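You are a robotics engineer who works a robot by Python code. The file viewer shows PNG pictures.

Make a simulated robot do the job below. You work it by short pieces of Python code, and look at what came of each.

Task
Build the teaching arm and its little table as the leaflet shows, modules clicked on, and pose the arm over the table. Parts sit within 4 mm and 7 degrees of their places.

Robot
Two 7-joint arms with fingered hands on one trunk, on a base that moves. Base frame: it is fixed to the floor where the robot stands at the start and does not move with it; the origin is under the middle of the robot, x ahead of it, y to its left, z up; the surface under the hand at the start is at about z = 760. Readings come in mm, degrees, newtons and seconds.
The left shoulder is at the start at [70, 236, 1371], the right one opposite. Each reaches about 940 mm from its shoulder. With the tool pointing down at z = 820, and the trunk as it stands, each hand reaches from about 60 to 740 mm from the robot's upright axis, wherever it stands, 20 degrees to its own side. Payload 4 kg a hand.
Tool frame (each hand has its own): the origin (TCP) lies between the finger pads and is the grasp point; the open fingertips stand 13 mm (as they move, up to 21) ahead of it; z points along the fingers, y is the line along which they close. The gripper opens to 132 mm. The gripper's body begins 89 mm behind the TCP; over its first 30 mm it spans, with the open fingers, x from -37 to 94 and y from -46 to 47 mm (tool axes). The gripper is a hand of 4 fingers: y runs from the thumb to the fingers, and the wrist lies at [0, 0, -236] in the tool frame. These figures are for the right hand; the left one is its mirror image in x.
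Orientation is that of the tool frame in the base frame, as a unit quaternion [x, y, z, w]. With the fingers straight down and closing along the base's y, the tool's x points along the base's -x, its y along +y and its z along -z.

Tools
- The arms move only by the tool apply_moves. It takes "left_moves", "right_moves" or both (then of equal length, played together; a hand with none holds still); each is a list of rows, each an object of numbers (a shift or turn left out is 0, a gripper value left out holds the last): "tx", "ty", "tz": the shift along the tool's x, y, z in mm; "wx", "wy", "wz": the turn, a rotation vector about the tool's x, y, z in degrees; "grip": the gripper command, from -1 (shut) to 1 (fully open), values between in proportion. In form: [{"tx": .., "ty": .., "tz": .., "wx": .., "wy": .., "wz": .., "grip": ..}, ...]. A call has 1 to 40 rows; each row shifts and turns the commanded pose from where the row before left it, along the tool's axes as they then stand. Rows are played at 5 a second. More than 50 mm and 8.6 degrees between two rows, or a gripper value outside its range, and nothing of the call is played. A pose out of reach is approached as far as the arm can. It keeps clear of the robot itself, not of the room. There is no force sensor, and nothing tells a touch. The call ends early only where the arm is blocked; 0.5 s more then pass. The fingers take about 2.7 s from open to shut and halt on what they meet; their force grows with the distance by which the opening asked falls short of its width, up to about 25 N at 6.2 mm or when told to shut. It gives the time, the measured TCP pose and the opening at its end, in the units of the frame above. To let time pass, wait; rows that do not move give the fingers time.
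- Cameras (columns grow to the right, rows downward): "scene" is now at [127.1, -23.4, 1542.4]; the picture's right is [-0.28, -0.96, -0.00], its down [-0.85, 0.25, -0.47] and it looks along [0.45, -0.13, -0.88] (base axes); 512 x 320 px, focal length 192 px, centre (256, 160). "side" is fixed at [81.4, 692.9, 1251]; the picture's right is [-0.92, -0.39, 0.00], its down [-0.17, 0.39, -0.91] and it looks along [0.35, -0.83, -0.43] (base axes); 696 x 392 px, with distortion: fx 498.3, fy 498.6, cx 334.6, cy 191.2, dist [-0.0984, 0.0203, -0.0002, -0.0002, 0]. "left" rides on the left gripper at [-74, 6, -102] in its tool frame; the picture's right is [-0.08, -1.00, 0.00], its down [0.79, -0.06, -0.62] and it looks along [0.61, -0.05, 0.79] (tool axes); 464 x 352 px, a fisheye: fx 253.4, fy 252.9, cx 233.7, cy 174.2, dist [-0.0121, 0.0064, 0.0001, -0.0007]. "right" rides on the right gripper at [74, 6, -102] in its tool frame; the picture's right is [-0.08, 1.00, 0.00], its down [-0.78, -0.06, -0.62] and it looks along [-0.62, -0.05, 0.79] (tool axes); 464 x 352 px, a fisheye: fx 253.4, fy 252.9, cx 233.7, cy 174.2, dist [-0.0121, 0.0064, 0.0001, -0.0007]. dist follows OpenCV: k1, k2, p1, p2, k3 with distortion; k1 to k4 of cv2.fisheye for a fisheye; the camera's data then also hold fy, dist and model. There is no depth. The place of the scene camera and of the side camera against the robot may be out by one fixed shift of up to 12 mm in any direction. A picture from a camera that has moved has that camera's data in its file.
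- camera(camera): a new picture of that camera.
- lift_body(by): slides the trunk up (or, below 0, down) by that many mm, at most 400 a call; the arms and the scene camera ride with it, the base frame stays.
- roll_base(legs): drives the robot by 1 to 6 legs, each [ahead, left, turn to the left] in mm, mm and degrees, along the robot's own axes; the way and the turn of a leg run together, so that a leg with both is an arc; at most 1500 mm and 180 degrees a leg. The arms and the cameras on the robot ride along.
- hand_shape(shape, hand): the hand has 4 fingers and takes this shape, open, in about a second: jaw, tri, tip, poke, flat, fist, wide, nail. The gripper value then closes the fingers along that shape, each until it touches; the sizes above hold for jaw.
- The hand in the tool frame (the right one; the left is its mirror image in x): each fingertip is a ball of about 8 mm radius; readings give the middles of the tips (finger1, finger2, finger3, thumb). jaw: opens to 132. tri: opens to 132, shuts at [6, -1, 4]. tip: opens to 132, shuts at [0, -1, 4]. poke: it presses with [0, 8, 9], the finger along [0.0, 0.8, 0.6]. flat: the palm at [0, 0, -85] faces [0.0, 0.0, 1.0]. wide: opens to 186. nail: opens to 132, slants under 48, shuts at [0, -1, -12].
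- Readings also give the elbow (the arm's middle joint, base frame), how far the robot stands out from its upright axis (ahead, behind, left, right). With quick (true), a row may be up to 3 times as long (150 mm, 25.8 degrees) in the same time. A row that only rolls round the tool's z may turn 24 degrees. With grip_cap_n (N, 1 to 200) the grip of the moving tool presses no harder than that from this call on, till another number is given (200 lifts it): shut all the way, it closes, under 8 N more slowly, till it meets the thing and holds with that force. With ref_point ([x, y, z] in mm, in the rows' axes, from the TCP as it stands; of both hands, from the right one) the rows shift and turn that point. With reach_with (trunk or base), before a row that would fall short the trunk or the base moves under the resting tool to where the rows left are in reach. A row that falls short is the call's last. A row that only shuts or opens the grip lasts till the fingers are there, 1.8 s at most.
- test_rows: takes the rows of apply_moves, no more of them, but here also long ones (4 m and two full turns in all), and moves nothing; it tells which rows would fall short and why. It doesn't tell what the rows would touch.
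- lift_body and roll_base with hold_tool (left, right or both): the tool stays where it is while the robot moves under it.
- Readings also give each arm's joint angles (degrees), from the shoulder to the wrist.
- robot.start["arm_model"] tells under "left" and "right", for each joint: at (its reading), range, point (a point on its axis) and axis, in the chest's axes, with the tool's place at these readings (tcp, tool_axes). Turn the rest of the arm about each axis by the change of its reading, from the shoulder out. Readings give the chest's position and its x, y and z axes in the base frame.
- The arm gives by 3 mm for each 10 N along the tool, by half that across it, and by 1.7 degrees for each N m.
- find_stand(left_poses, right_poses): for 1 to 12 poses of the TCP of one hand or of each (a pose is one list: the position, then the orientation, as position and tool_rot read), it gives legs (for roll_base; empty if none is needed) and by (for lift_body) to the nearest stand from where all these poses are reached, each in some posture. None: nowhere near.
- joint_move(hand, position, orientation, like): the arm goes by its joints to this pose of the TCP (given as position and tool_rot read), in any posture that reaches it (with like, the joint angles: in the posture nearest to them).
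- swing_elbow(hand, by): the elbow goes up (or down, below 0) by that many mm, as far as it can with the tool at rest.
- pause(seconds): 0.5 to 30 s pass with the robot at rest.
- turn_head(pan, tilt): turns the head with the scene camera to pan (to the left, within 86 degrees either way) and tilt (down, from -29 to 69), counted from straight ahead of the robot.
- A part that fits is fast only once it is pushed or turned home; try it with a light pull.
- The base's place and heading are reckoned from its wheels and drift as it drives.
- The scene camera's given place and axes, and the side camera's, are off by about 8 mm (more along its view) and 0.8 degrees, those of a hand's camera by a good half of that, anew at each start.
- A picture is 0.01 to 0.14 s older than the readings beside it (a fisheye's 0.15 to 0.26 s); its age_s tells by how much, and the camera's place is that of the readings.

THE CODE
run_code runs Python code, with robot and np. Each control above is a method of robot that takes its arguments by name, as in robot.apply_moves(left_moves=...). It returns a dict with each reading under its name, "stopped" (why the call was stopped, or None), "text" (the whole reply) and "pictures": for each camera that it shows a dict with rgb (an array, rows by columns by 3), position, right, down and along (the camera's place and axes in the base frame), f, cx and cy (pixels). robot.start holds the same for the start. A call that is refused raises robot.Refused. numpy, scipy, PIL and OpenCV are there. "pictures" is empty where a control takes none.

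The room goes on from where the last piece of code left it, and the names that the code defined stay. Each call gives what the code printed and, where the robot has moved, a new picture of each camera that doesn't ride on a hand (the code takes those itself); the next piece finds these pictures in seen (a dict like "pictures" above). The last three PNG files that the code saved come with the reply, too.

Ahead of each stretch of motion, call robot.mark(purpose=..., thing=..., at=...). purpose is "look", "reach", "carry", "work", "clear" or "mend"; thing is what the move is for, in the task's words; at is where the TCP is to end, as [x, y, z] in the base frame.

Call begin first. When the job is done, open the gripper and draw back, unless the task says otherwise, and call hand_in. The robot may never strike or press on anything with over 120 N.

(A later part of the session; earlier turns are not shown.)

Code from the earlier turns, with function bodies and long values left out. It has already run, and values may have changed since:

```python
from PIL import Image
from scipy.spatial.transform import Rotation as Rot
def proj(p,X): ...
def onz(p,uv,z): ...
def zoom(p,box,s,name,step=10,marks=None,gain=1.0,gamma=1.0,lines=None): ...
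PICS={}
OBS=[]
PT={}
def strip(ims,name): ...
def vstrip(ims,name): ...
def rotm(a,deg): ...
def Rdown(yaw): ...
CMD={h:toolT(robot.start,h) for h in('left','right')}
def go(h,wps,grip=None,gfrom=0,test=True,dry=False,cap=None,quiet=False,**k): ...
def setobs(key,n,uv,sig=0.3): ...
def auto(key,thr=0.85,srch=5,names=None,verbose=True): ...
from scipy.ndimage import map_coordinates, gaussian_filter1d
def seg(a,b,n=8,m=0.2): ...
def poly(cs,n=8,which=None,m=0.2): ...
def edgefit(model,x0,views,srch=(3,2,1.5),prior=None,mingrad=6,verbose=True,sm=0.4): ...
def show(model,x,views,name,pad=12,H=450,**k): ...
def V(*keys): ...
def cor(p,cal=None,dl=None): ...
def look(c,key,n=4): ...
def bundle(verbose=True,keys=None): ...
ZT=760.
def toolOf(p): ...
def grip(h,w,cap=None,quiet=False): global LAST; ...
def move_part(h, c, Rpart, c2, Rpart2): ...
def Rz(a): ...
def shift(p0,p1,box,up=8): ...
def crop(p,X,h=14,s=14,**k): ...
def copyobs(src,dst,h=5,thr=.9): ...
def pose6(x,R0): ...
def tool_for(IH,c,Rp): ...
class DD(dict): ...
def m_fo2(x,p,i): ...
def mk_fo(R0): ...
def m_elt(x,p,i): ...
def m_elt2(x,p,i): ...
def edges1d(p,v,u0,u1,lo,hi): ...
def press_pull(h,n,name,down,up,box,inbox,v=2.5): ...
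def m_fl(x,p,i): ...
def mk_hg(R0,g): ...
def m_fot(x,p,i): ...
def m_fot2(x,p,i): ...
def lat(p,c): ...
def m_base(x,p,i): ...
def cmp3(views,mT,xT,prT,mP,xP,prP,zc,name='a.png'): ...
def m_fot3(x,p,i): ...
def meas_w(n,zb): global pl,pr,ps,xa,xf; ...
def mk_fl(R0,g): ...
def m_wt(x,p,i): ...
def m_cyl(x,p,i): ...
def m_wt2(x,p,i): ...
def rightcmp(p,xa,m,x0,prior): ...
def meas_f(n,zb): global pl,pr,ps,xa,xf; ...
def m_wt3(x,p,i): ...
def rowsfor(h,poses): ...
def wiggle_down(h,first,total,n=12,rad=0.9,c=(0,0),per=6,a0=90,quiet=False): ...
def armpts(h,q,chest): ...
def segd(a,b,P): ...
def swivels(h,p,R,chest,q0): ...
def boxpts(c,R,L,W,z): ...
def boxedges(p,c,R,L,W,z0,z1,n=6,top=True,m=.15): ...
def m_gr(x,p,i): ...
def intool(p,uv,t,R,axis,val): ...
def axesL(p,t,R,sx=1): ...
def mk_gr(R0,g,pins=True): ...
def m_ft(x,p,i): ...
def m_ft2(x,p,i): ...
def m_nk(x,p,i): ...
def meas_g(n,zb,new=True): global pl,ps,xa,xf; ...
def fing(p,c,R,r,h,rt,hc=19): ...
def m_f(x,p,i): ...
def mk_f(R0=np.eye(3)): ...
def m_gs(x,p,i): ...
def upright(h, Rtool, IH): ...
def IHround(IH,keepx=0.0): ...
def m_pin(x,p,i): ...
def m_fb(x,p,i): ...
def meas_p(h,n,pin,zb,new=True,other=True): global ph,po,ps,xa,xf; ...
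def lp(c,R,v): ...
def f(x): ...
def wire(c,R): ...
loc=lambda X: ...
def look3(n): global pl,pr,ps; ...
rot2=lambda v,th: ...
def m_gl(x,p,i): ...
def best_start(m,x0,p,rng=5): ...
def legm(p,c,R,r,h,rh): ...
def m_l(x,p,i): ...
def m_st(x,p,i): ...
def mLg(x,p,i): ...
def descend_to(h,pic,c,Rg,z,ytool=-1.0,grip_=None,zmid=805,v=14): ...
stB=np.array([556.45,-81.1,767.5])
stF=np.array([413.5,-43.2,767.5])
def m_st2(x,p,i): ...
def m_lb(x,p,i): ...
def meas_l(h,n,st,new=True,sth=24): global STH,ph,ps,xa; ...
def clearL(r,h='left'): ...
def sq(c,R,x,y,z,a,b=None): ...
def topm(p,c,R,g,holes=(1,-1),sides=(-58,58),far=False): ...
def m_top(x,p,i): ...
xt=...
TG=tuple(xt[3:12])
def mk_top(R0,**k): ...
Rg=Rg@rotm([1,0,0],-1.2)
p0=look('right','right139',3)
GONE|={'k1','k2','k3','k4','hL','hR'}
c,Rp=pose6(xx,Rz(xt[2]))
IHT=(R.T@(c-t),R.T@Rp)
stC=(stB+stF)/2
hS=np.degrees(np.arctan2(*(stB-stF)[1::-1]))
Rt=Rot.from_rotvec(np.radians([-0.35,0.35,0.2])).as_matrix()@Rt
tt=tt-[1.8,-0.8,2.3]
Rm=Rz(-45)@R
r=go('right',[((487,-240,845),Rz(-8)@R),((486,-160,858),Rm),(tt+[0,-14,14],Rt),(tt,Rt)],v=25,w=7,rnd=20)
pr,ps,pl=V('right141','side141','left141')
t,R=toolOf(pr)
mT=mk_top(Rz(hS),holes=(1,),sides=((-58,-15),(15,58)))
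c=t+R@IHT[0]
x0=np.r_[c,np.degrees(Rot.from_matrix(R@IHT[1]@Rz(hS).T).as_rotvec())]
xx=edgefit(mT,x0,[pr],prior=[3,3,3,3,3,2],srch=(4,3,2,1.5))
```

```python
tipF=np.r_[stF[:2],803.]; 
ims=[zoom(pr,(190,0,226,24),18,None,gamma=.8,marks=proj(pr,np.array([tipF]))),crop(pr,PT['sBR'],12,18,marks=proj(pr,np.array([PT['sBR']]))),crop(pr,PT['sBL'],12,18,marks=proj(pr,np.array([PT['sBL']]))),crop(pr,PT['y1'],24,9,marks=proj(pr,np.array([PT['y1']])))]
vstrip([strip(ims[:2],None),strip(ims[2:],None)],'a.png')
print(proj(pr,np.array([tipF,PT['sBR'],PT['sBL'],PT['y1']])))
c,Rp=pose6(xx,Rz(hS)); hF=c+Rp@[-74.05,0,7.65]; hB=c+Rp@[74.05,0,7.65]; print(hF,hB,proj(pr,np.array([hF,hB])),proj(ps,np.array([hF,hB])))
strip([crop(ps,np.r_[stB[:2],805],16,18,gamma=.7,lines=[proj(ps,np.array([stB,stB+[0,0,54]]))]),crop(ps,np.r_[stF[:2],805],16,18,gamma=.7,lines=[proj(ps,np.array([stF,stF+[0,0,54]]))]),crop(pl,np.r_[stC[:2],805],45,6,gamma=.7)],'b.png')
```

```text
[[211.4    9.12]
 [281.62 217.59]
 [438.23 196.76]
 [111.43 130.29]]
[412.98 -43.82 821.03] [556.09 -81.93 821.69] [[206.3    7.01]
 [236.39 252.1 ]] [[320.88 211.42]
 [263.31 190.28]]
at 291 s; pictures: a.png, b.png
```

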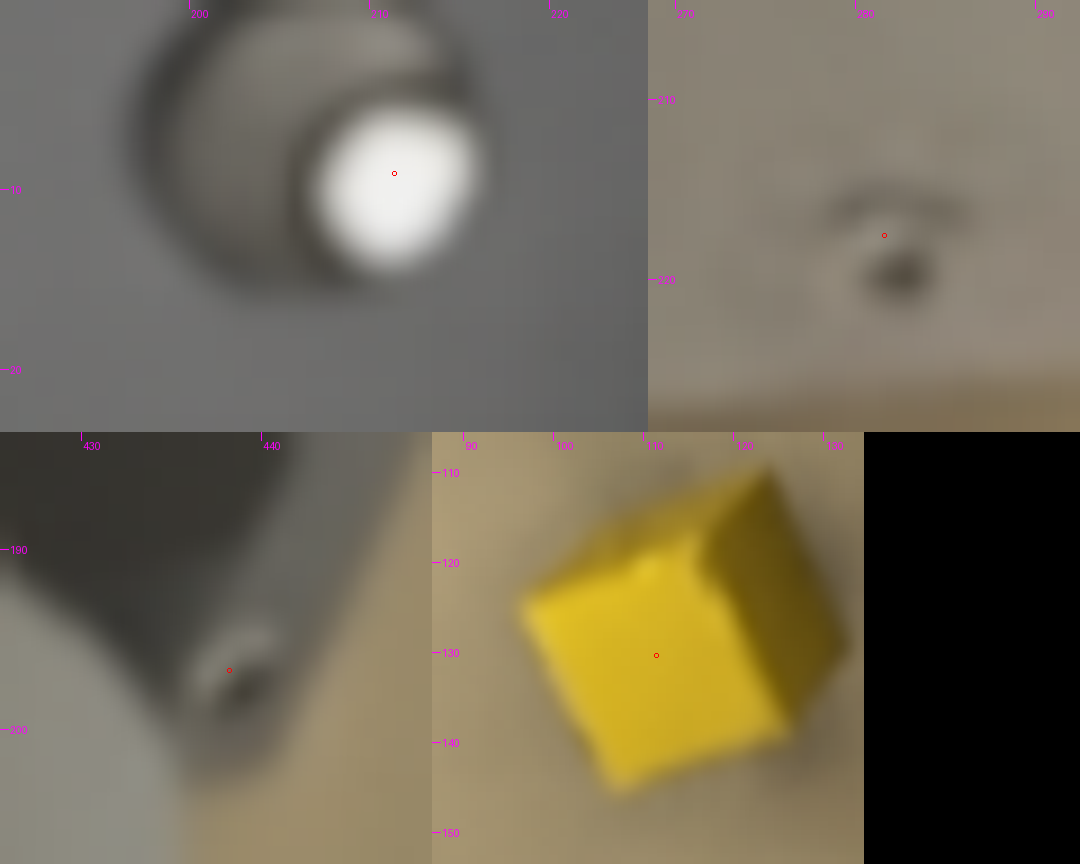

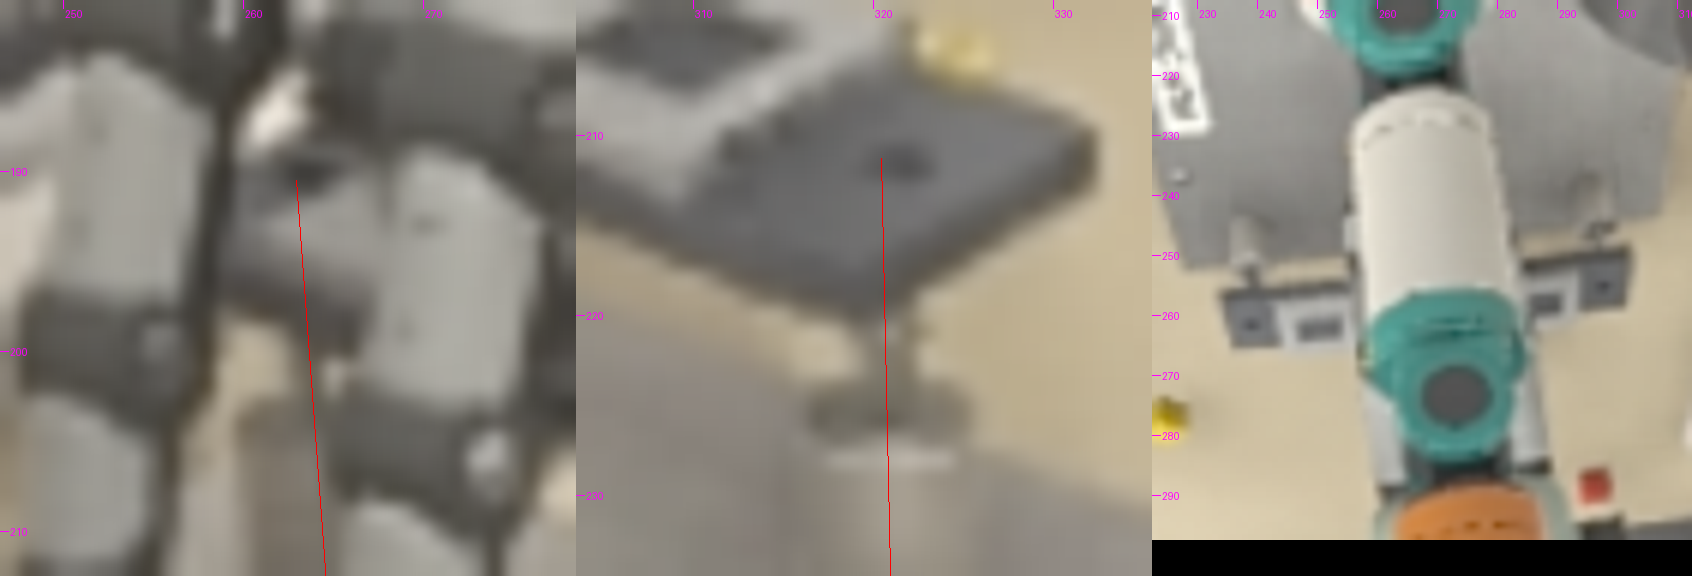

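```python
setobs('right141','sBR',np.array([282.3,218.8]),0.4); setobs('right141','y1',np.array([111.5,132.0]),0.5); setobs('right141','sBL',np.array([438.6,197.3]),0.6); setobs('right141','stF',np.array([211.6,9.9]),0.6)
bundle(False); pr=V('right141')[0]; xx=edgefit(mT,xx,[pr],prior=[3,3,3,3,3,2],srch=(2,1.5)); c,Rp=pose6(xx,Rz(hS)); t,R=toolOf(pr); IHT=(R.T@(c-t),R.T@Rp)
print('front err',stF[:2]-(c+Rp@[-74.05,0,0])[:2],'back err',stB[:2]-(c+Rp@[74.05,0,0])[:2],c[2],PT['stF'],PT['stB'])
e=CMD['right'][0]-t; c_cmd=c+e
w=move_part('right',c_cmd,Rp,np.r_[stC[:2],806.0]+e,Rz(hS))
r=go('right',[w],v=4,ease=False,test=False)
def meas_t(n):
    global pr,ps,xx,c,Rp
    look('right','right%d'%n,8); look('side','side%d'%n,14); 
    p=PICS['right%d'%n]; src=PICS['right141']
    for nm,h in(('sBR',6),('y1',16),('sBL',5)):
        u0=[o[2] for o in OBS if o[0]=='right141' and o[1]==nm][0]; pu=proj(cor(p),PT[nm])[0]; pu0=proj(V('right141')[0],PT[nm])[0]; off=np.round(pu-pu0).astype(int)
        q={'rgb':np.roll(np.asarray(p['rgb']),(-off[1],-off[0]),(0,1))}; u=np.round(u0).astype(int); d,cc=shift(src,q,(u[0]-h,u[1]-h,u[0]+h+1,u[1]+h+1))
        if cc>.8: setobs('right%d'%n,nm,u0+off+d,0.4)
        print(nm,cc,end='; ')
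    a=np.asarray(p['rgb'],float)[0:22,195:222].mean(2); wgt=np.clip(a-(a.max()+120)/2,0,None); yy,xx_=np.mgrid[0:22,195:222]; uv=np.array([(wgt*xx_).sum(),(wgt*yy).sum()])/wgt.sum(); setobs('right%d'%n,'stF',uv,0.6)
    bundle(False); pr,ps=V('right%d'%n,'side%d'%n); t,R=toolOf(pr)
    x0=np.r_[t+R@IHT[0],np.degrees(Rot.from_matrix(R@IHT[1]@Rz(hS).T).as_rotvec())]
    xx=edgefit(mT,x0,[pr],prior=[3,3,3,3,3,2],srch=(4,3,2,1.5)); c,Rp=pose6(xx,Rz(hS)); f_,b_=c+Rp@[-74.05,0,0],c+Rp@[74.05,0,0]
    print('front err',stF[:2]-f_[:2],'z %.1f'%f_[2],'direct',onz(pr,uv,803)[:2]-f_[:2],'back err',stB[:2]-b_[:2],'z %.1f'%b_[2])
    strip([zoom(pr,(190,0,226,32),16,None,gamma=.8,marks=[uv]),crop(ps,np.r_[stB[:2],805],14,18,gamma=.7,lines=[proj(ps,np.array([stB,stB+[0,0,54]]))]),crop(ps,np.r_[stF[:2],805],14,18,gamma=.7,lines=[proj(ps,np.array([stF,stF+[0,0,54]]))])],'a.png')
meas_t(142)
```

```text
[484.06 -62.71 812.96   0.31  -0.28  -0.17] med res px 0.18 n 123
front err [0.96 0.32] back err [0.87 0.8 ] 812.9593876313096 [413.54 -42.93 802.17] [556.57 -80.91 802.18]
right pos [489.  -60.  819.3] err [ 2.95 -1.41  1.7 ] [ 0.07 -0.59 -0.51] w 35.9 q [  58.   22. -104.   96.  -66.  -30.   86.]
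t 291.8 chest [144.4, 3.2, 1421.1] stopped None
sBR 0.955; y1 0.981; sBL 0.663; [486.04 -63.3  805.6   -0.39  -0.11  -0.19] med res px 0.19 n 122
front err [-1.03  0.88] z 805.3 direct [-0.97  1.22] back err [-1.1   1.42] z 805.9
at 292 s; pictures: scene, side, a.png
```

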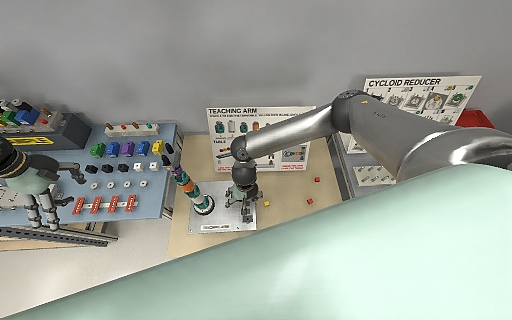

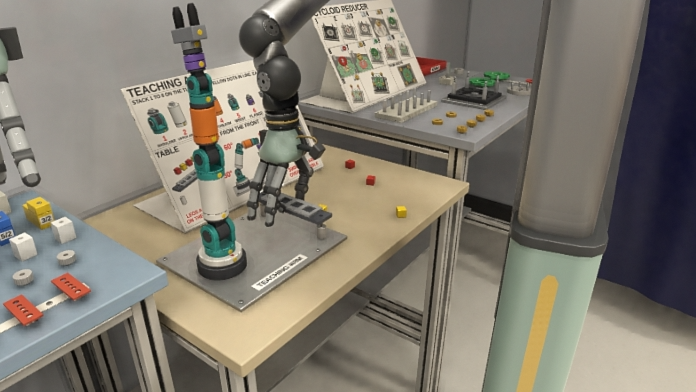

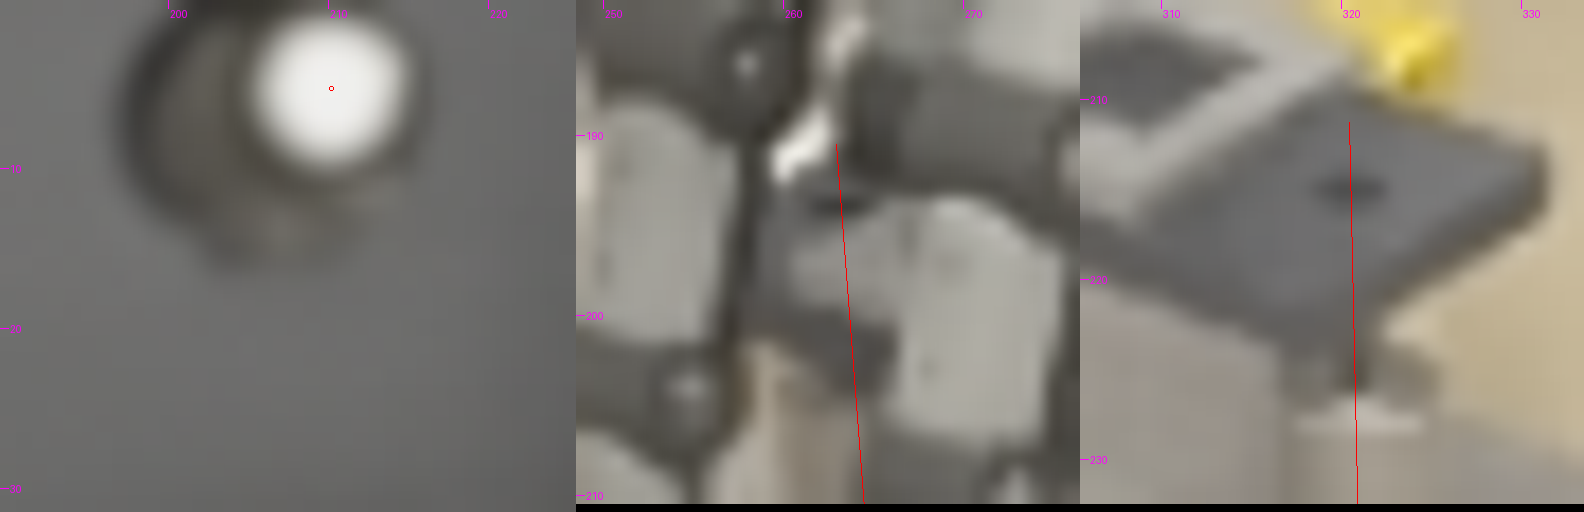

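```python
t,R=CMD['right']; r=go('right',[(t+[-0.9,1.1,-0.4],Rz(0.08)@R)],v=4,ease=False,test=False)
meas_t(143)
```

```text
right pos [486.9 -59.  819.1] err [ 1.75 -1.51  1.9 ] [ 0.07 -0.59 -0.59] w 35.9 q [  58.   21. -104.   96.  -66.  -30.   86.]
t 292.6 chest [144.3, 3.2, 1421.1] stopped None
sBR 0.938; y1 0.982; sBL 0.649; [485.22 -61.78 805.64  -0.52  -0.14  -0.17] med res px 0.20 n 124
front err [-0.2 -0.6] z 805.3 direct [-0.15 -0.29] back err [-0.29 -0.13] z 806.0
at 293 s; pictures: scene, side, a.png
```

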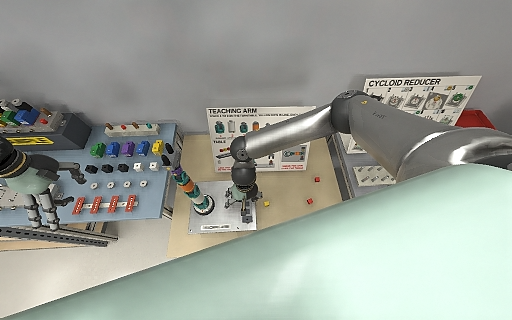

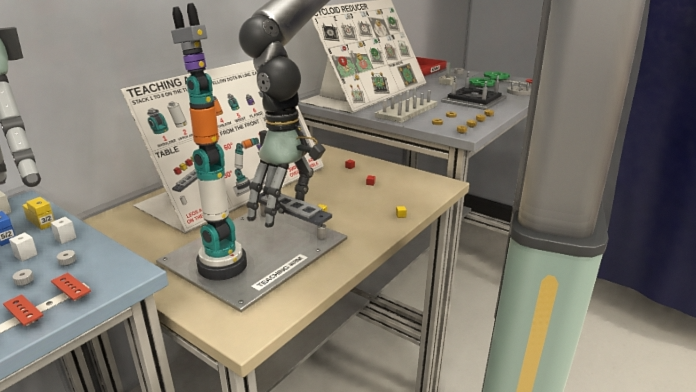

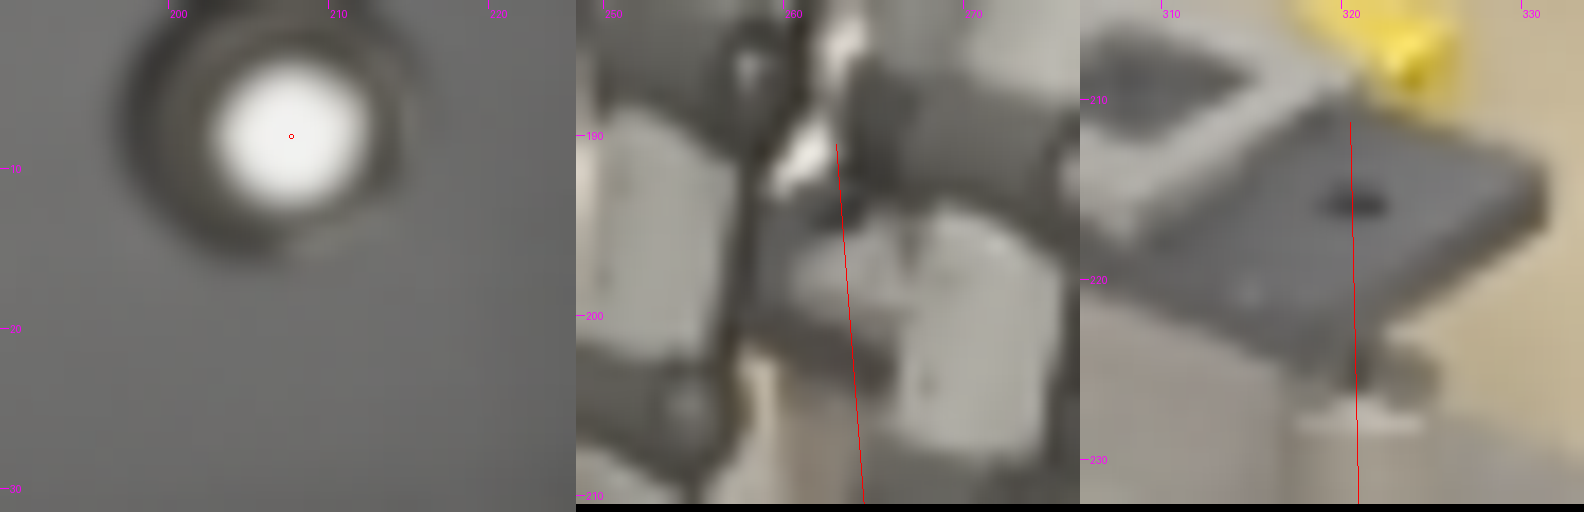

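```python
t,R=CMD['right']; p0=pr
r=go('right',[(t+[-0.3,0,-7],R)],v=1.5,ease=False,test=False)
meas_t(144); print('in hand',shift(p0,pr,(185,45,250,105)),shift(p0,pr,(208,210,268,260)))
```

```text
right pos [487.3 -59.4 812.9] err [ 2.45 -1.91  2.7 ] [ 0.08 -0.59 -0.47] w 35.9 q [  57.   21. -104.   95.  -65.  -30.   86.]
t 293.9 chest [144.4, 3.1, 1421.1] stopped None
sBR 0.961; y1 0.976; sBL 0.677; [484.45 -62.03 799.99  -0.59   0.03  -0.07] med res px 0.19 n 119
front err [ 0.6  -0.23] z 799.8 direct [0.74 0.07] back err [ 0.44 -0.02] z 800.2
in hand (array([0., 0.]), 0.999) (array([0., 0.]), 0.993)
at 294 s; pictures: scene, side, a.png
```

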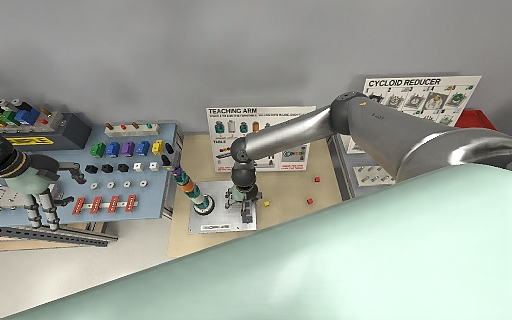

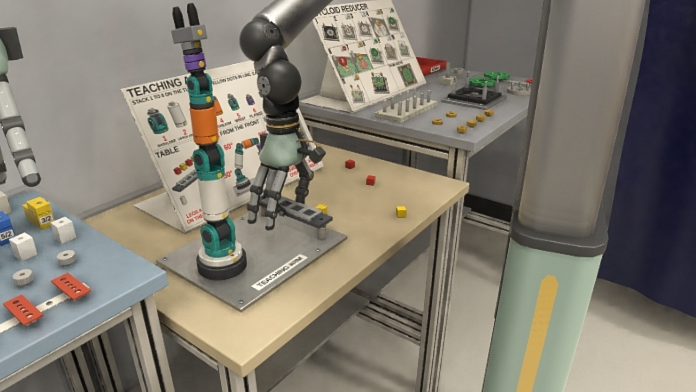

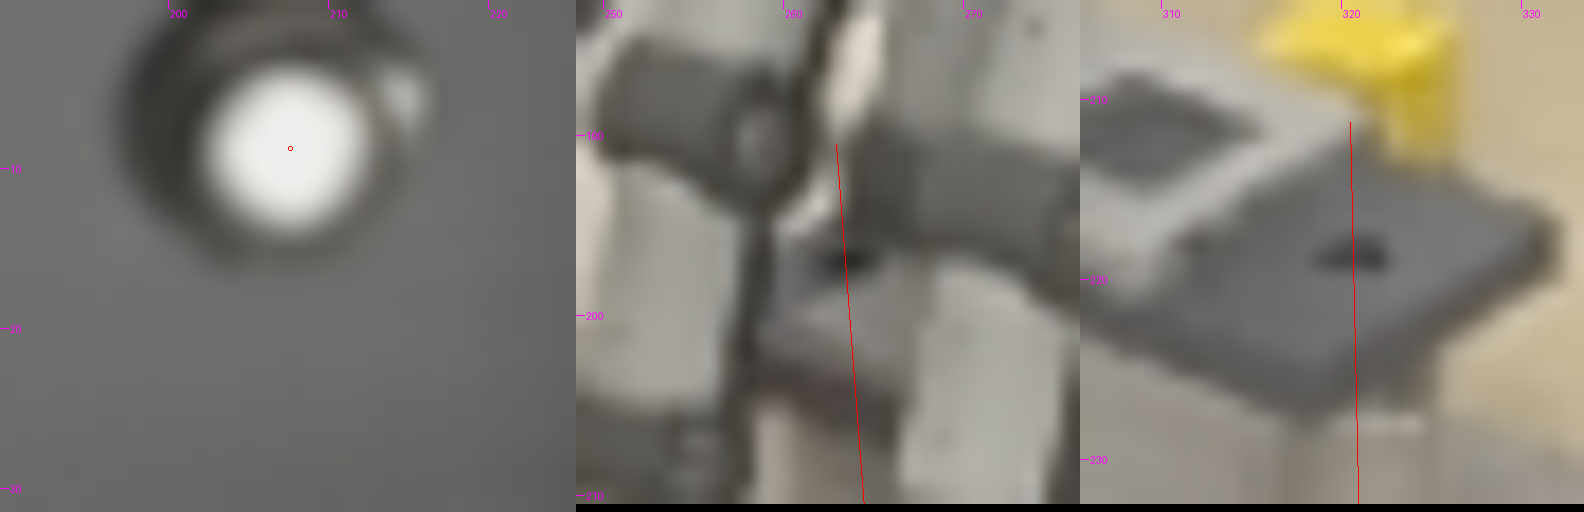

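```python
t,R=CMD['right']; p0=pr
r=go('right',[(t+[0.4,0,-10.3],R)],v=2.2,ease=False,test=False)
meas_t(145); print('in hand',shift(p0,pr,(185,45,250,105)),shift(p0,pr,(208,210,268,260)))
zoom(pr,(120,0,340,290),4,'b.png',gamma=.7)
```

```text
right pos [487.9 -57.9 803.5] err [ 2.65 -0.41  3.6 ] [ 0.19 -0.61 -0.48] w 36.0 q [  56.   21. -105.   94.  -64.  -30.   84.]
t 295.3 chest [144.0, 1.4, 1420.4] stopped None
sBR 0.909; y1 0.94; sBL 0.651; [485.02 -61.37 791.85  -0.21   0.19  -0.13] med res px 0.19 n 119
front err [ 0.01 -0.97] z 792.0 direct [ 0.14 -0.61] back err [-0.1  -0.59] z 791.7
in hand (array([-0.25,  0.88]), 0.994) (array([-0.12,  0.88]), 0.96)
at 295 s; pictures: scene, side, a.png, b.png
```

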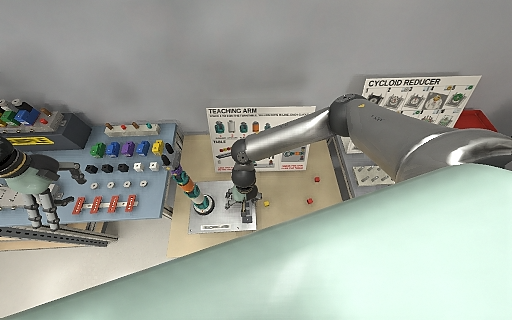

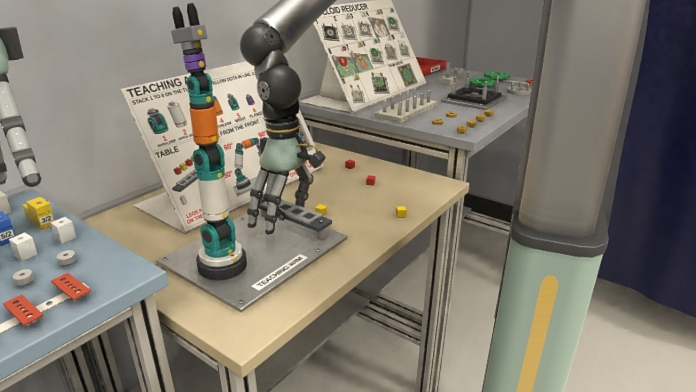

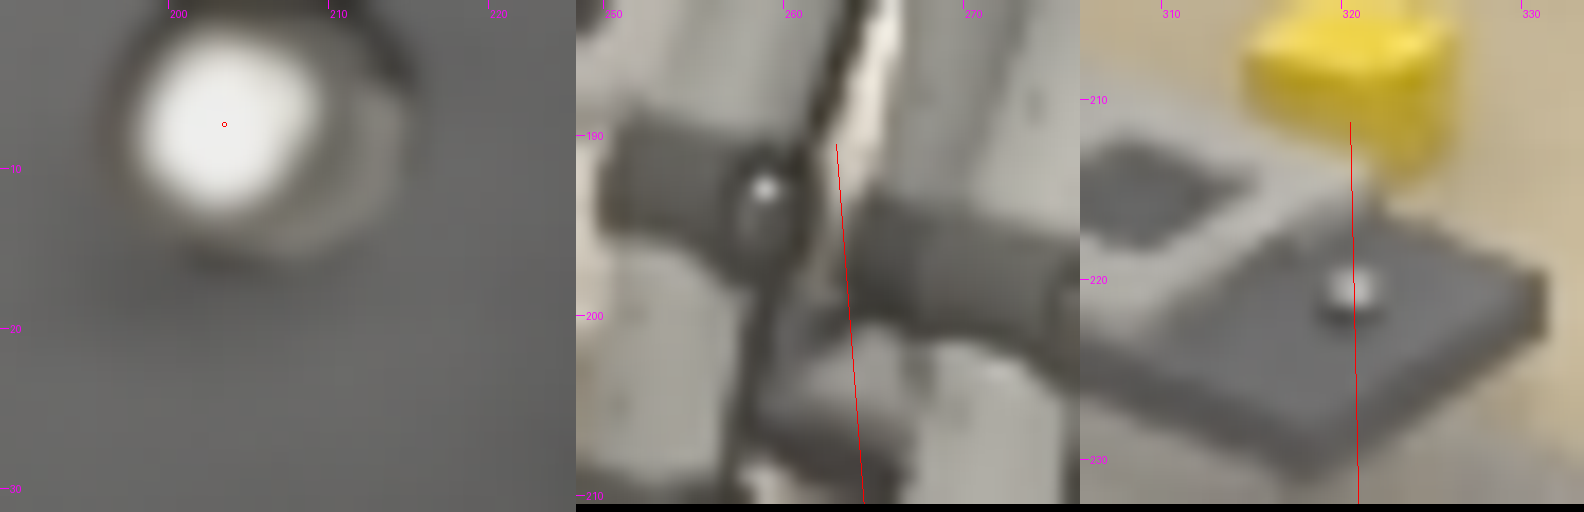

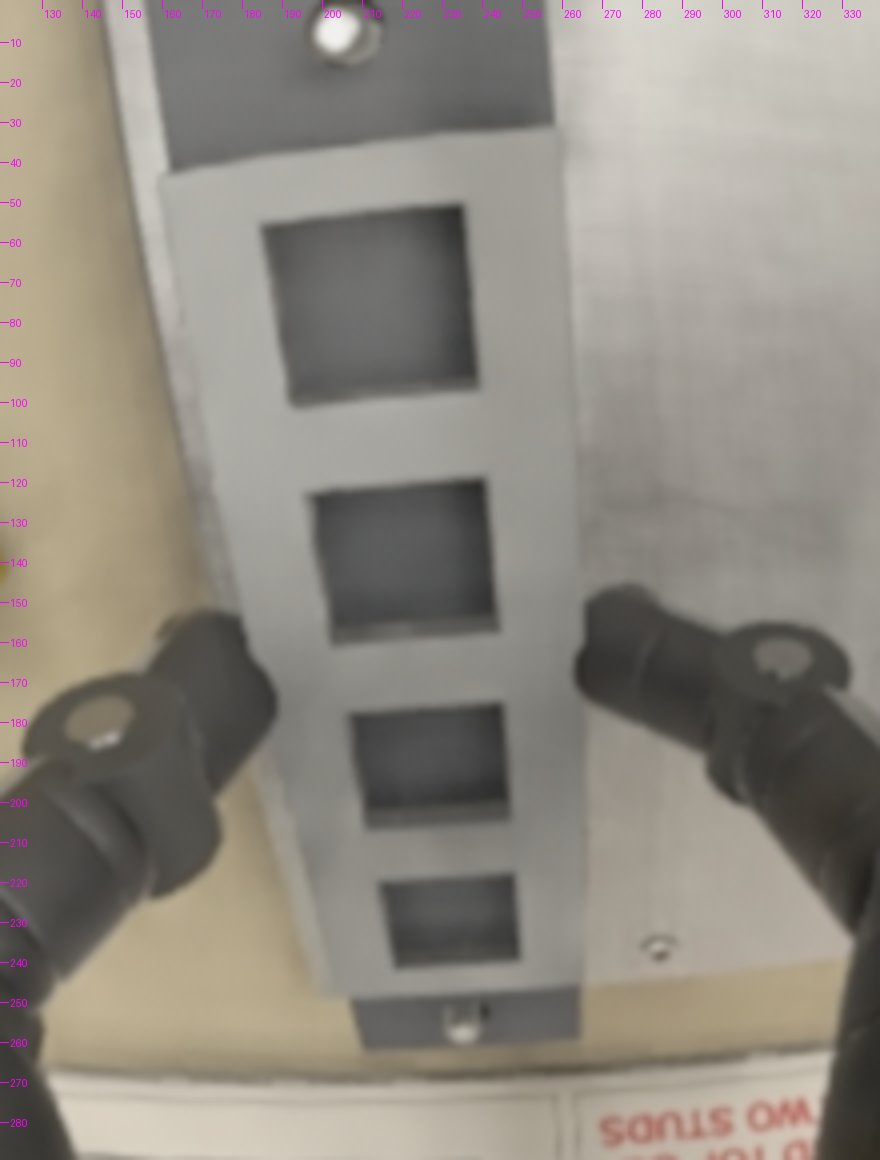

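```python
def cubem(p,c,R,a,fix=None):
    d=R.T@(p['position']-c); T=boxpts(c,R,a,a,a); B=boxpts(c,R,a,a,0)
    vis=fix if fix is not None else [d[0]>a/2,d[1]>a/2,d[0]<-a/2,d[1]<-a/2]; o=[]
    for i in range(4):
        o.append(seg(T[i],T[(i+1)%4],5,.2))
        if vis[i]: o.append(seg(B[i],B[(i+1)%4],5,.2))
        if vis[i]!=vis[i-1]: o.append(seg(B[i],T[i],4,.25))
    return o
def cvis(p,c,R,a):
    d=R.T@(p['position']-c); return [d[0]>a/2+8,d[1]>a/2+8,d[0]<-a/2-8,d[1]<-a/2-8]
from scipy.ndimage import gaussian_gradient_magnitude
def fitcube(c0,views,a0=17,h0=None,prior=(3,3,8,1)):
    Gs=[np.sqrt(sum(gaussian_gradient_magnitude(np.asarray(p['rgb'],float)[...,k],.8)**2 for k in range(3))) for p in views]; best=None
    for h in (np.arange(0,90,5) if h0 is None else h0+np.array([-4,0,4])):
        for dx in(-2,-1,0,1,2):
            for dy in(-2,-1,0,1,2):
                c=np.array([c0[0]+dx,c0[1]+dy,ZT]); s=0
                for p,G in zip(views,Gs):
                    uv=proj(p,np.vstack([q for q,_ in cubem(p,c,Rz(h),a0)])); s+=np.minimum(map_coordinates(G,[uv[:,1],uv[:,0]],order=1),25).mean()
                if best is None or s>best[0]: best=(s,c,h)
    _,c,h=best; fx=[cvis(p,c,Rz(h),a0) for p in views]
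    m=lambda x,p,i:cubem(p,np.array([x[0],x[1],ZT]),Rz(x[2]),x[3],fx[i])
    x=edgefit(m,[c[0],c[1],h,a0],views,prior=list(prior),srch=(2,1.5,1)); return x,m
CUB={}; ims=[]
for nm,ks in dict(y1=('right141','right137','right90'),y2=('right60','right61'),r1=('right60','right44'),r2=('right44','right45','side136')).items():
    vs=[p for p in V(*ks) if (proj(p,PT[nm])[0]>12).all() and (proj(p,PT[nm])[0]<np.array(p['rgb'].shape[1::-1])-12).all()]
    print(nm,[p['key'] for p in vs]); x,m=fitcube(PT[nm],vs); CUB[nm]=x; ims.append(show(m,x,vs,None,H=260))
vstrip([strip(ims[:2],None),strip(ims[2:],None)],'a.png')
```

```text
y1 ['right141', 'right137', 'right90']
[ 457.24 -139.49   84.62   17.42] med res px 0.29 n 105
y2 ['right60', 'right61']
[ 302.38 -193.53   29.73   17.31] med res px 0.17 n 53
r1 ['right60']
[ 410.63 -320.15    6.14   17.49] med res px 0.06 n 30
r2 ['side136']
[ 492.56 -396.71   70.09   20.36] med res px 0.18 n 30
at 295 s; pictures: a.png
```

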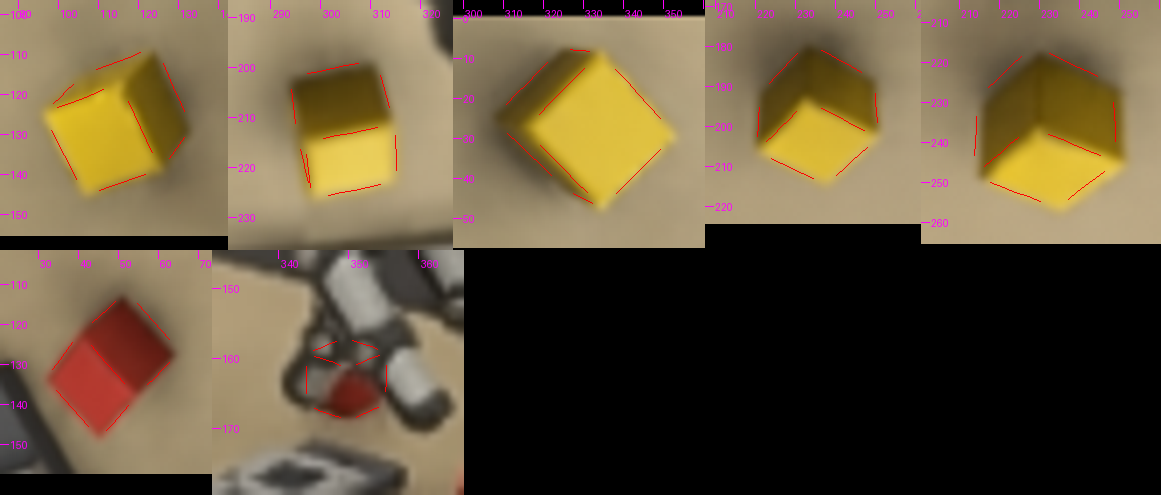

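```python
x,m=fitcube(PT['r2'],V('side145','right47','right95'),a0=17.4,prior=(3,3,8,.2)); CUB['r2']=x; show(m,x,V('side145','right47','right95'),'c.png',H=260)
t,R=CMD['right']
robot.mark(purpose='clear',thing='table top',at=[float(t[0]),float(t[1]),840.])
grip('right',54,quiet=True)
look('right','right146',6)
x=CUB['y1']; Rg=Rdown(x[2])
robot.mark(purpose='reach',thing='yellow cube',at=[float(x[0]),float(x[1]),777.])
r=go('right',[((t[0],t[1],838),R),((470,-105,850),Rdown(35)),((x[0]-1.5,x[1]+.5,832),Rg),((x[0]-1.5,x[1]+.5,820),Rg)],v=25,w=8.4,rnd=12,grip=36,gfrom=.4)
def look_cube(n,nm):
    global pr
    look('right','right%d'%n,6); auto('right%d'%n,verbose=False); bundle(False); pr=V('right%d'%n)[0]
    x,m=fitcube(CUB[nm],[pr],a0=17.4,h0=CUB[nm][2],prior=(3,3,8,.3)); t,R=toolOf(pr); print('in tool',R.T@(np.r_[x[:2],ZT]-t))
    zoom(pr,(130,50,330,220),4,'a.png',gamma=.8,lines=[proj(pr,a) for a,b in m(x,pr,0)]); return x
xc=look_cube(147,'y1')
ps=look('side','side147',8); zoom(ps,(240,170,345,250),8,'b.png',gamma=.8)
```

```text
[ 491.98 -394.43   70.2    16.86] med res px 0.18 n 71
right pos [ 458.5 -141.8  821.1] err [ 2.76 -2.81  1.1 ] [ 0.48 -0.18 -0.38] w 36.2 q [  69.   30. -124.  109.  -51.  -32.  -10.]
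t 300.5 chest [144.6, 1.9, 1420.9] stopped None
[ 457.82 -140.37   84.     17.35] med res px 0.10 n 33
in tool [-0.27  0.84 60.79]
at 301 s; pictures: scene, side, c.png, a.png, b.png
```

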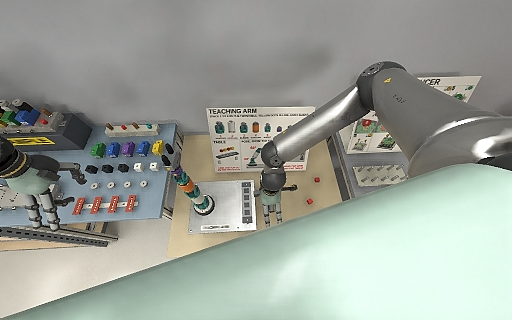

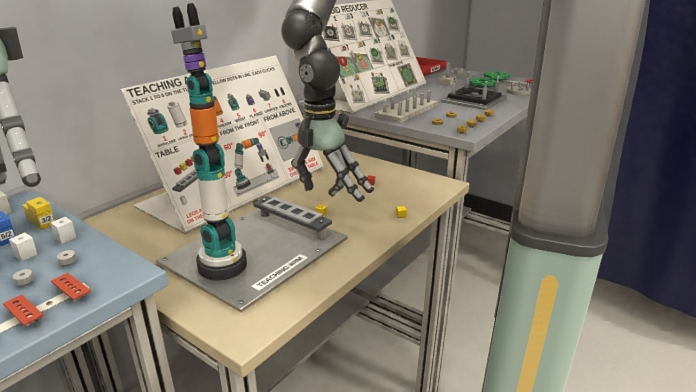

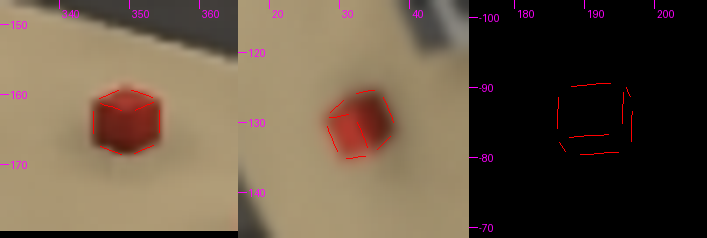

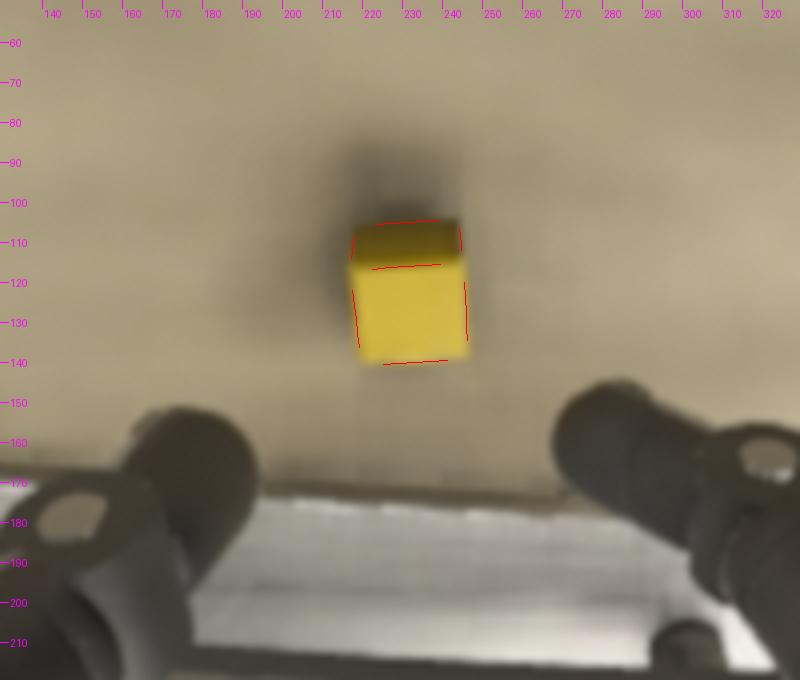

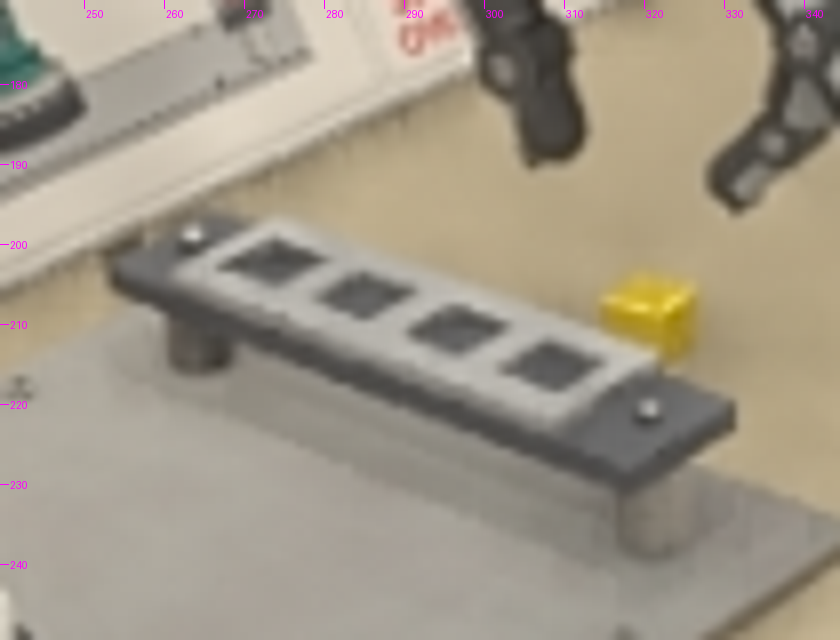

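```python
ZTOP=791.6; pock=lambda k:np.r_[stC[:2]+(k-1.5)*30*np.array([np.cos(np.radians(hS)),np.sin(np.radians(hS))]),ZTOP+7.65]
def take_and_carry(xc,nm,k,label,mid):
    global IHC,pr,ps
    yaw=np.degrees(np.arctan2(CMD['right'][1][1,1],CMD['right'][1][0,1]))-90; yaw=yaw+((xc[2]-yaw+45)%90-45); Rg=Rdown(yaw+0.35)
    r=descend_to('right',pr,xc,Rg,776.6,ytool=-1.2,grip_=31,zmid=800,v=13)
    r=grip('right',9.5,cap=14,quiet=True); GONE.add(nm)
    P=pock(k); Rt=Rdown(hS+0.4); tt=np.r_[P[:2],810.5]-Rt@np.array([0,-1.3,17.0])-[1.9,-1.2,2.2]
    robot.mark(purpose='carry',thing=label,at=[float(tt[0]),float(tt[1]),817.])
    t,R=CMD['right']; wps=[(t+[0,0,40],R)]+[((m_[0],m_[1],m_[2]),Rdown(yaw+(hS-yaw)*m_[3])) for m_ in mid]+[(tt+[-2,-10,14],Rt),(tt,Rt)]
    r=go('right',wps,v=32,w=8.4,rnd=15); return r
def mk_cube(R0,a=17.35):
    def m(x,p,i):
        c,R=pose6(x,R0); T=boxpts(c,R,a,a,a); B=boxpts(c,R,a,a,0)
        return [seg(T[0],T[1],7,.15),seg(T[2],T[3],7,.15),seg(B[2],B[3],7,.15),seg(T[1],T[2],6,.1),seg(T[3],T[0],6,.1),seg(B[2],T[2],4,.15),seg(B[3],T[3],4,.15)]
    return m
mC=mk_cube(Rz(hS))
def mk_topv(k,filled):
    def m(x,p,i):
        c,R=pose6(x,Rz(hS)); Lr,W,L,pk,pit,hs,rh,zb,zr=TG; o=[]; P=lambda x,y,z:c+R@np.array([x,y,z],float); xk=(k-1.5)*pit
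        for s in(1,-1):
            if xk-14>-56: o.append(seg(P(-60,s*W/2,zr),P(xk-14,s*W/2,zr),8,.05))
            if xk+38<56: o.append(seg(P(xk+38,s*W/2,zr),P(60,s*W/2,zr),6,.05))
            o+=[seg(P(-Lr/2-6,s*W/2,zb),P(-L/2+2,s*W/2,zb),3,.1),seg(P(Lr/2+6,s*W/2,zb),P(L/2-2,s*W/2,zb),3,.1)] if xk<40 else []
        o.append(seg(P(-Lr/2,-W/2,zr),P(-Lr/2,W/2,zr),6,.12)); o.append(seg(P(-L/2,-W/2,zb),P(-L/2,W/2,zb),6,.12))
        for j in range(k): 
            if j not in filled: o+=poly(sq(c,R,(j-1.5)*pit,0,zr,pk),n=4,m=.2)
        o+=poly(sq(c,R,xk,0,zr,pk),n=6,m=.15,which=[2])
        return o
    return m
def meas_c(n,k,filled):
    global pr,ps,xcb,xtp
    look('right','right%d'%n,6); auto('right%d'%n,verbose=False); bundle(False); pr=V('right%d'%n)[0]; t,R=toolOf(pr)
    x0=best_start(mC,np.r_[t+R@[0,-1.3,17],0,0,0],pr,2.1); xcb=edgefit(mC,x0,[pr],prior=[3,3,2,4,4,4],srch=(3,2,1.5))
    m=mk_topv(k,filled); x0=best_start(m,np.r_[stC[:2],ZTOP,0,0,0],pr,3); xtp=edgefit(m,x0,[pr],prior=[3,3,2,.5,.5,1],srch=(3,2,1.5))
    c,Rp=pose6(xtp,Rz(hS)); P=c+Rp@[(k-1.5)*30,0,7.65]; print('pocket - cube',P-xcb[:3],'rot',xtp[3:]-xcb[3:],'cube in tool',R.T@(xcb[:3]-t))
    zoom(pr,(140,0,330,240),4,'a.png',gamma=.8,lines=[proj(pr,a) for a,b in mC(xcb,pr,0)+m(xtp,pr,0)]); return P-xcb[:3],xtp[3:]-xcb[3:]
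r=take_and_carry(xc,'y1',3,'yellow cube into the back pocket',[(490,-115,855,.55)])
d,dr=meas_c(148,3,[])
```

```text
right pos [ 456.4 -139.2  776.8] err [ 2.47 -1.13  0.99] [ 0.48 -0.19 -0.18] w 31.2 q [  64.   28. -125.  102.  -45.  -32.  -16.]
t 302.0 chest [144.5, 1.9, 1420.9] stopped None
right pos [529.8 -73.4 827.5] err [ 2.9  -2.18  2.2 ] [ 0.31 -0.27 -0.14] w 14.3 q [  59.   23. -103.   94.  -66.  -30.   83.]
t 306.9 chest [144.7, 2.3, 1420.6] stopped None
[528.66 -73.07 812.85  -2.14  -1.16  -0.46] med res px 0.20 n 41
[485.37 -61.46 792.33   0.     0.05   0.04] med res px 0.11 n 47
pocket - cube [  0.23   0.11 -12.91] rot [2.14 1.21 0.51] cube in tool [ 0.77  0.52 14.08]
at 307 s; pictures: scene, side, a.png
```

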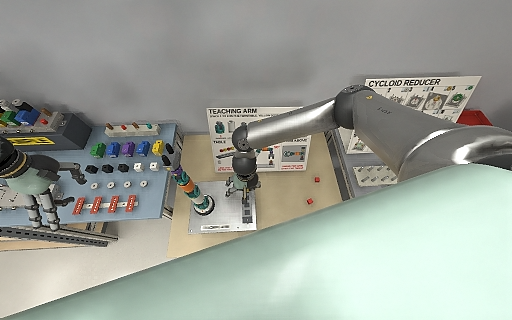

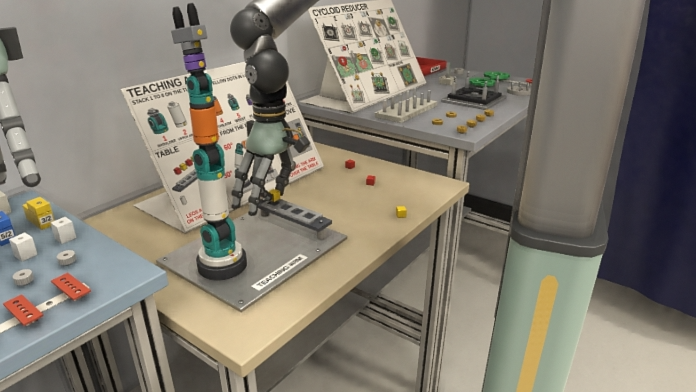

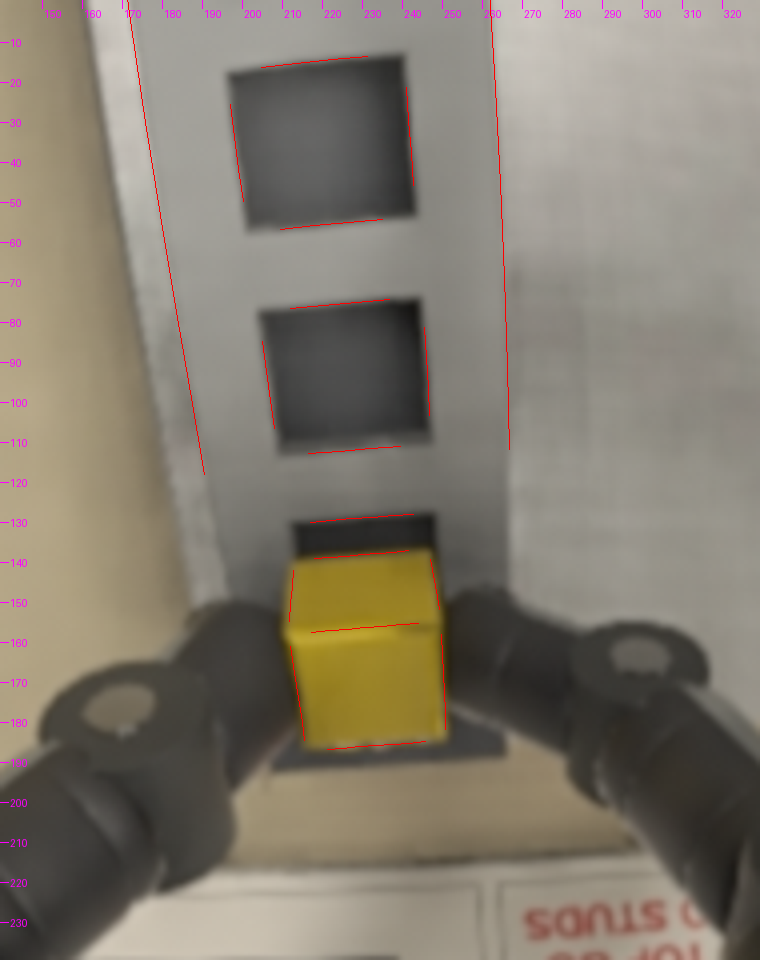

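```python
def put_cube(d,dr,n):
    global pr
    t,R=CMD['right']; c=t+R@np.array([0,0,15.]); Rp=Rot.from_rotvec(np.radians([-dr[0]*.6,-dr[1]*.4,-dr[2]*.7])).as_matrix()
    w=move_part('right',c,Rp,c+[d[0]+.2,d[1],0],np.eye(3)); down=-d[2]-4.6+2.3
    r=go('right',[(w[0]-[0,0,3],w[1]),(w[0]-[0,0,down],w[1])],v=2.6,rnd=1,ease=False,test=False)
    p0=look('right','right%d'%n,3)
    robot.mark(purpose='clear',thing='cube',at=[float(w[0][0]),float(w[0][1]),850.])
    grip('right',29,quiet=True)
    pr=look('right','right%d'%(n+1),5); ps=look('side','side%d'%(n+1),8)
    strip([zoom(p0,(170,100,300,220),4,None,gamma=.7),zoom(pr,(170,100,300,220),4,None,gamma=.7),zoom(ps,(250,180,330,240),8,None,gamma=.8)],'a.png')
def check_cube(n,k,filled):
    auto('right%d'%n,verbose=False); bundle(False); p=V('right%d'%n)[0]
    m=mk_topv(k,filled); x0=best_start(m,np.r_[stC[:2],ZTOP,0,0,0],p,3); xt_=edgefit(m,x0,[p],prior=[3,3,2,.5,.5,1],srch=(3,2,1.5),verbose=False); c,Rp=pose6(xt_,Rz(hS)); P=c+Rp@[(k-1.5)*30,0,7.65]
    mc=lambda x,p_,i:[e for j,e in enumerate(mC(x,p_,i)) if j!=2]
    x0=best_start(mc,np.r_[P,0,0,0],p,2.1); x=edgefit(mc,x0,[p],prior=[3,3,2,4,4,4],srch=(2,1.5),verbose=False); print('cube - pocket',x[:3]-P,'rot',x[3:]-xt_[3:])
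put_cube(d,dr,149); check_cube(150,3,[])
```

```text
right pos [529.1 -74.5 819.3] err [ 1.65 -3.05  4.61] [ 0.35 -0.34 -0.05] w 14.5 q [  58.   23. -103.   93.  -63.  -29.   79.]
t 308.1 chest [144.4, 2.1, 1420.8] stopped None
cube - pocket [-0.96  0.81  2.3 ] rot [-0.8  -0.91 -0.16]
at 310 s; pictures: scene, side, a.png
```

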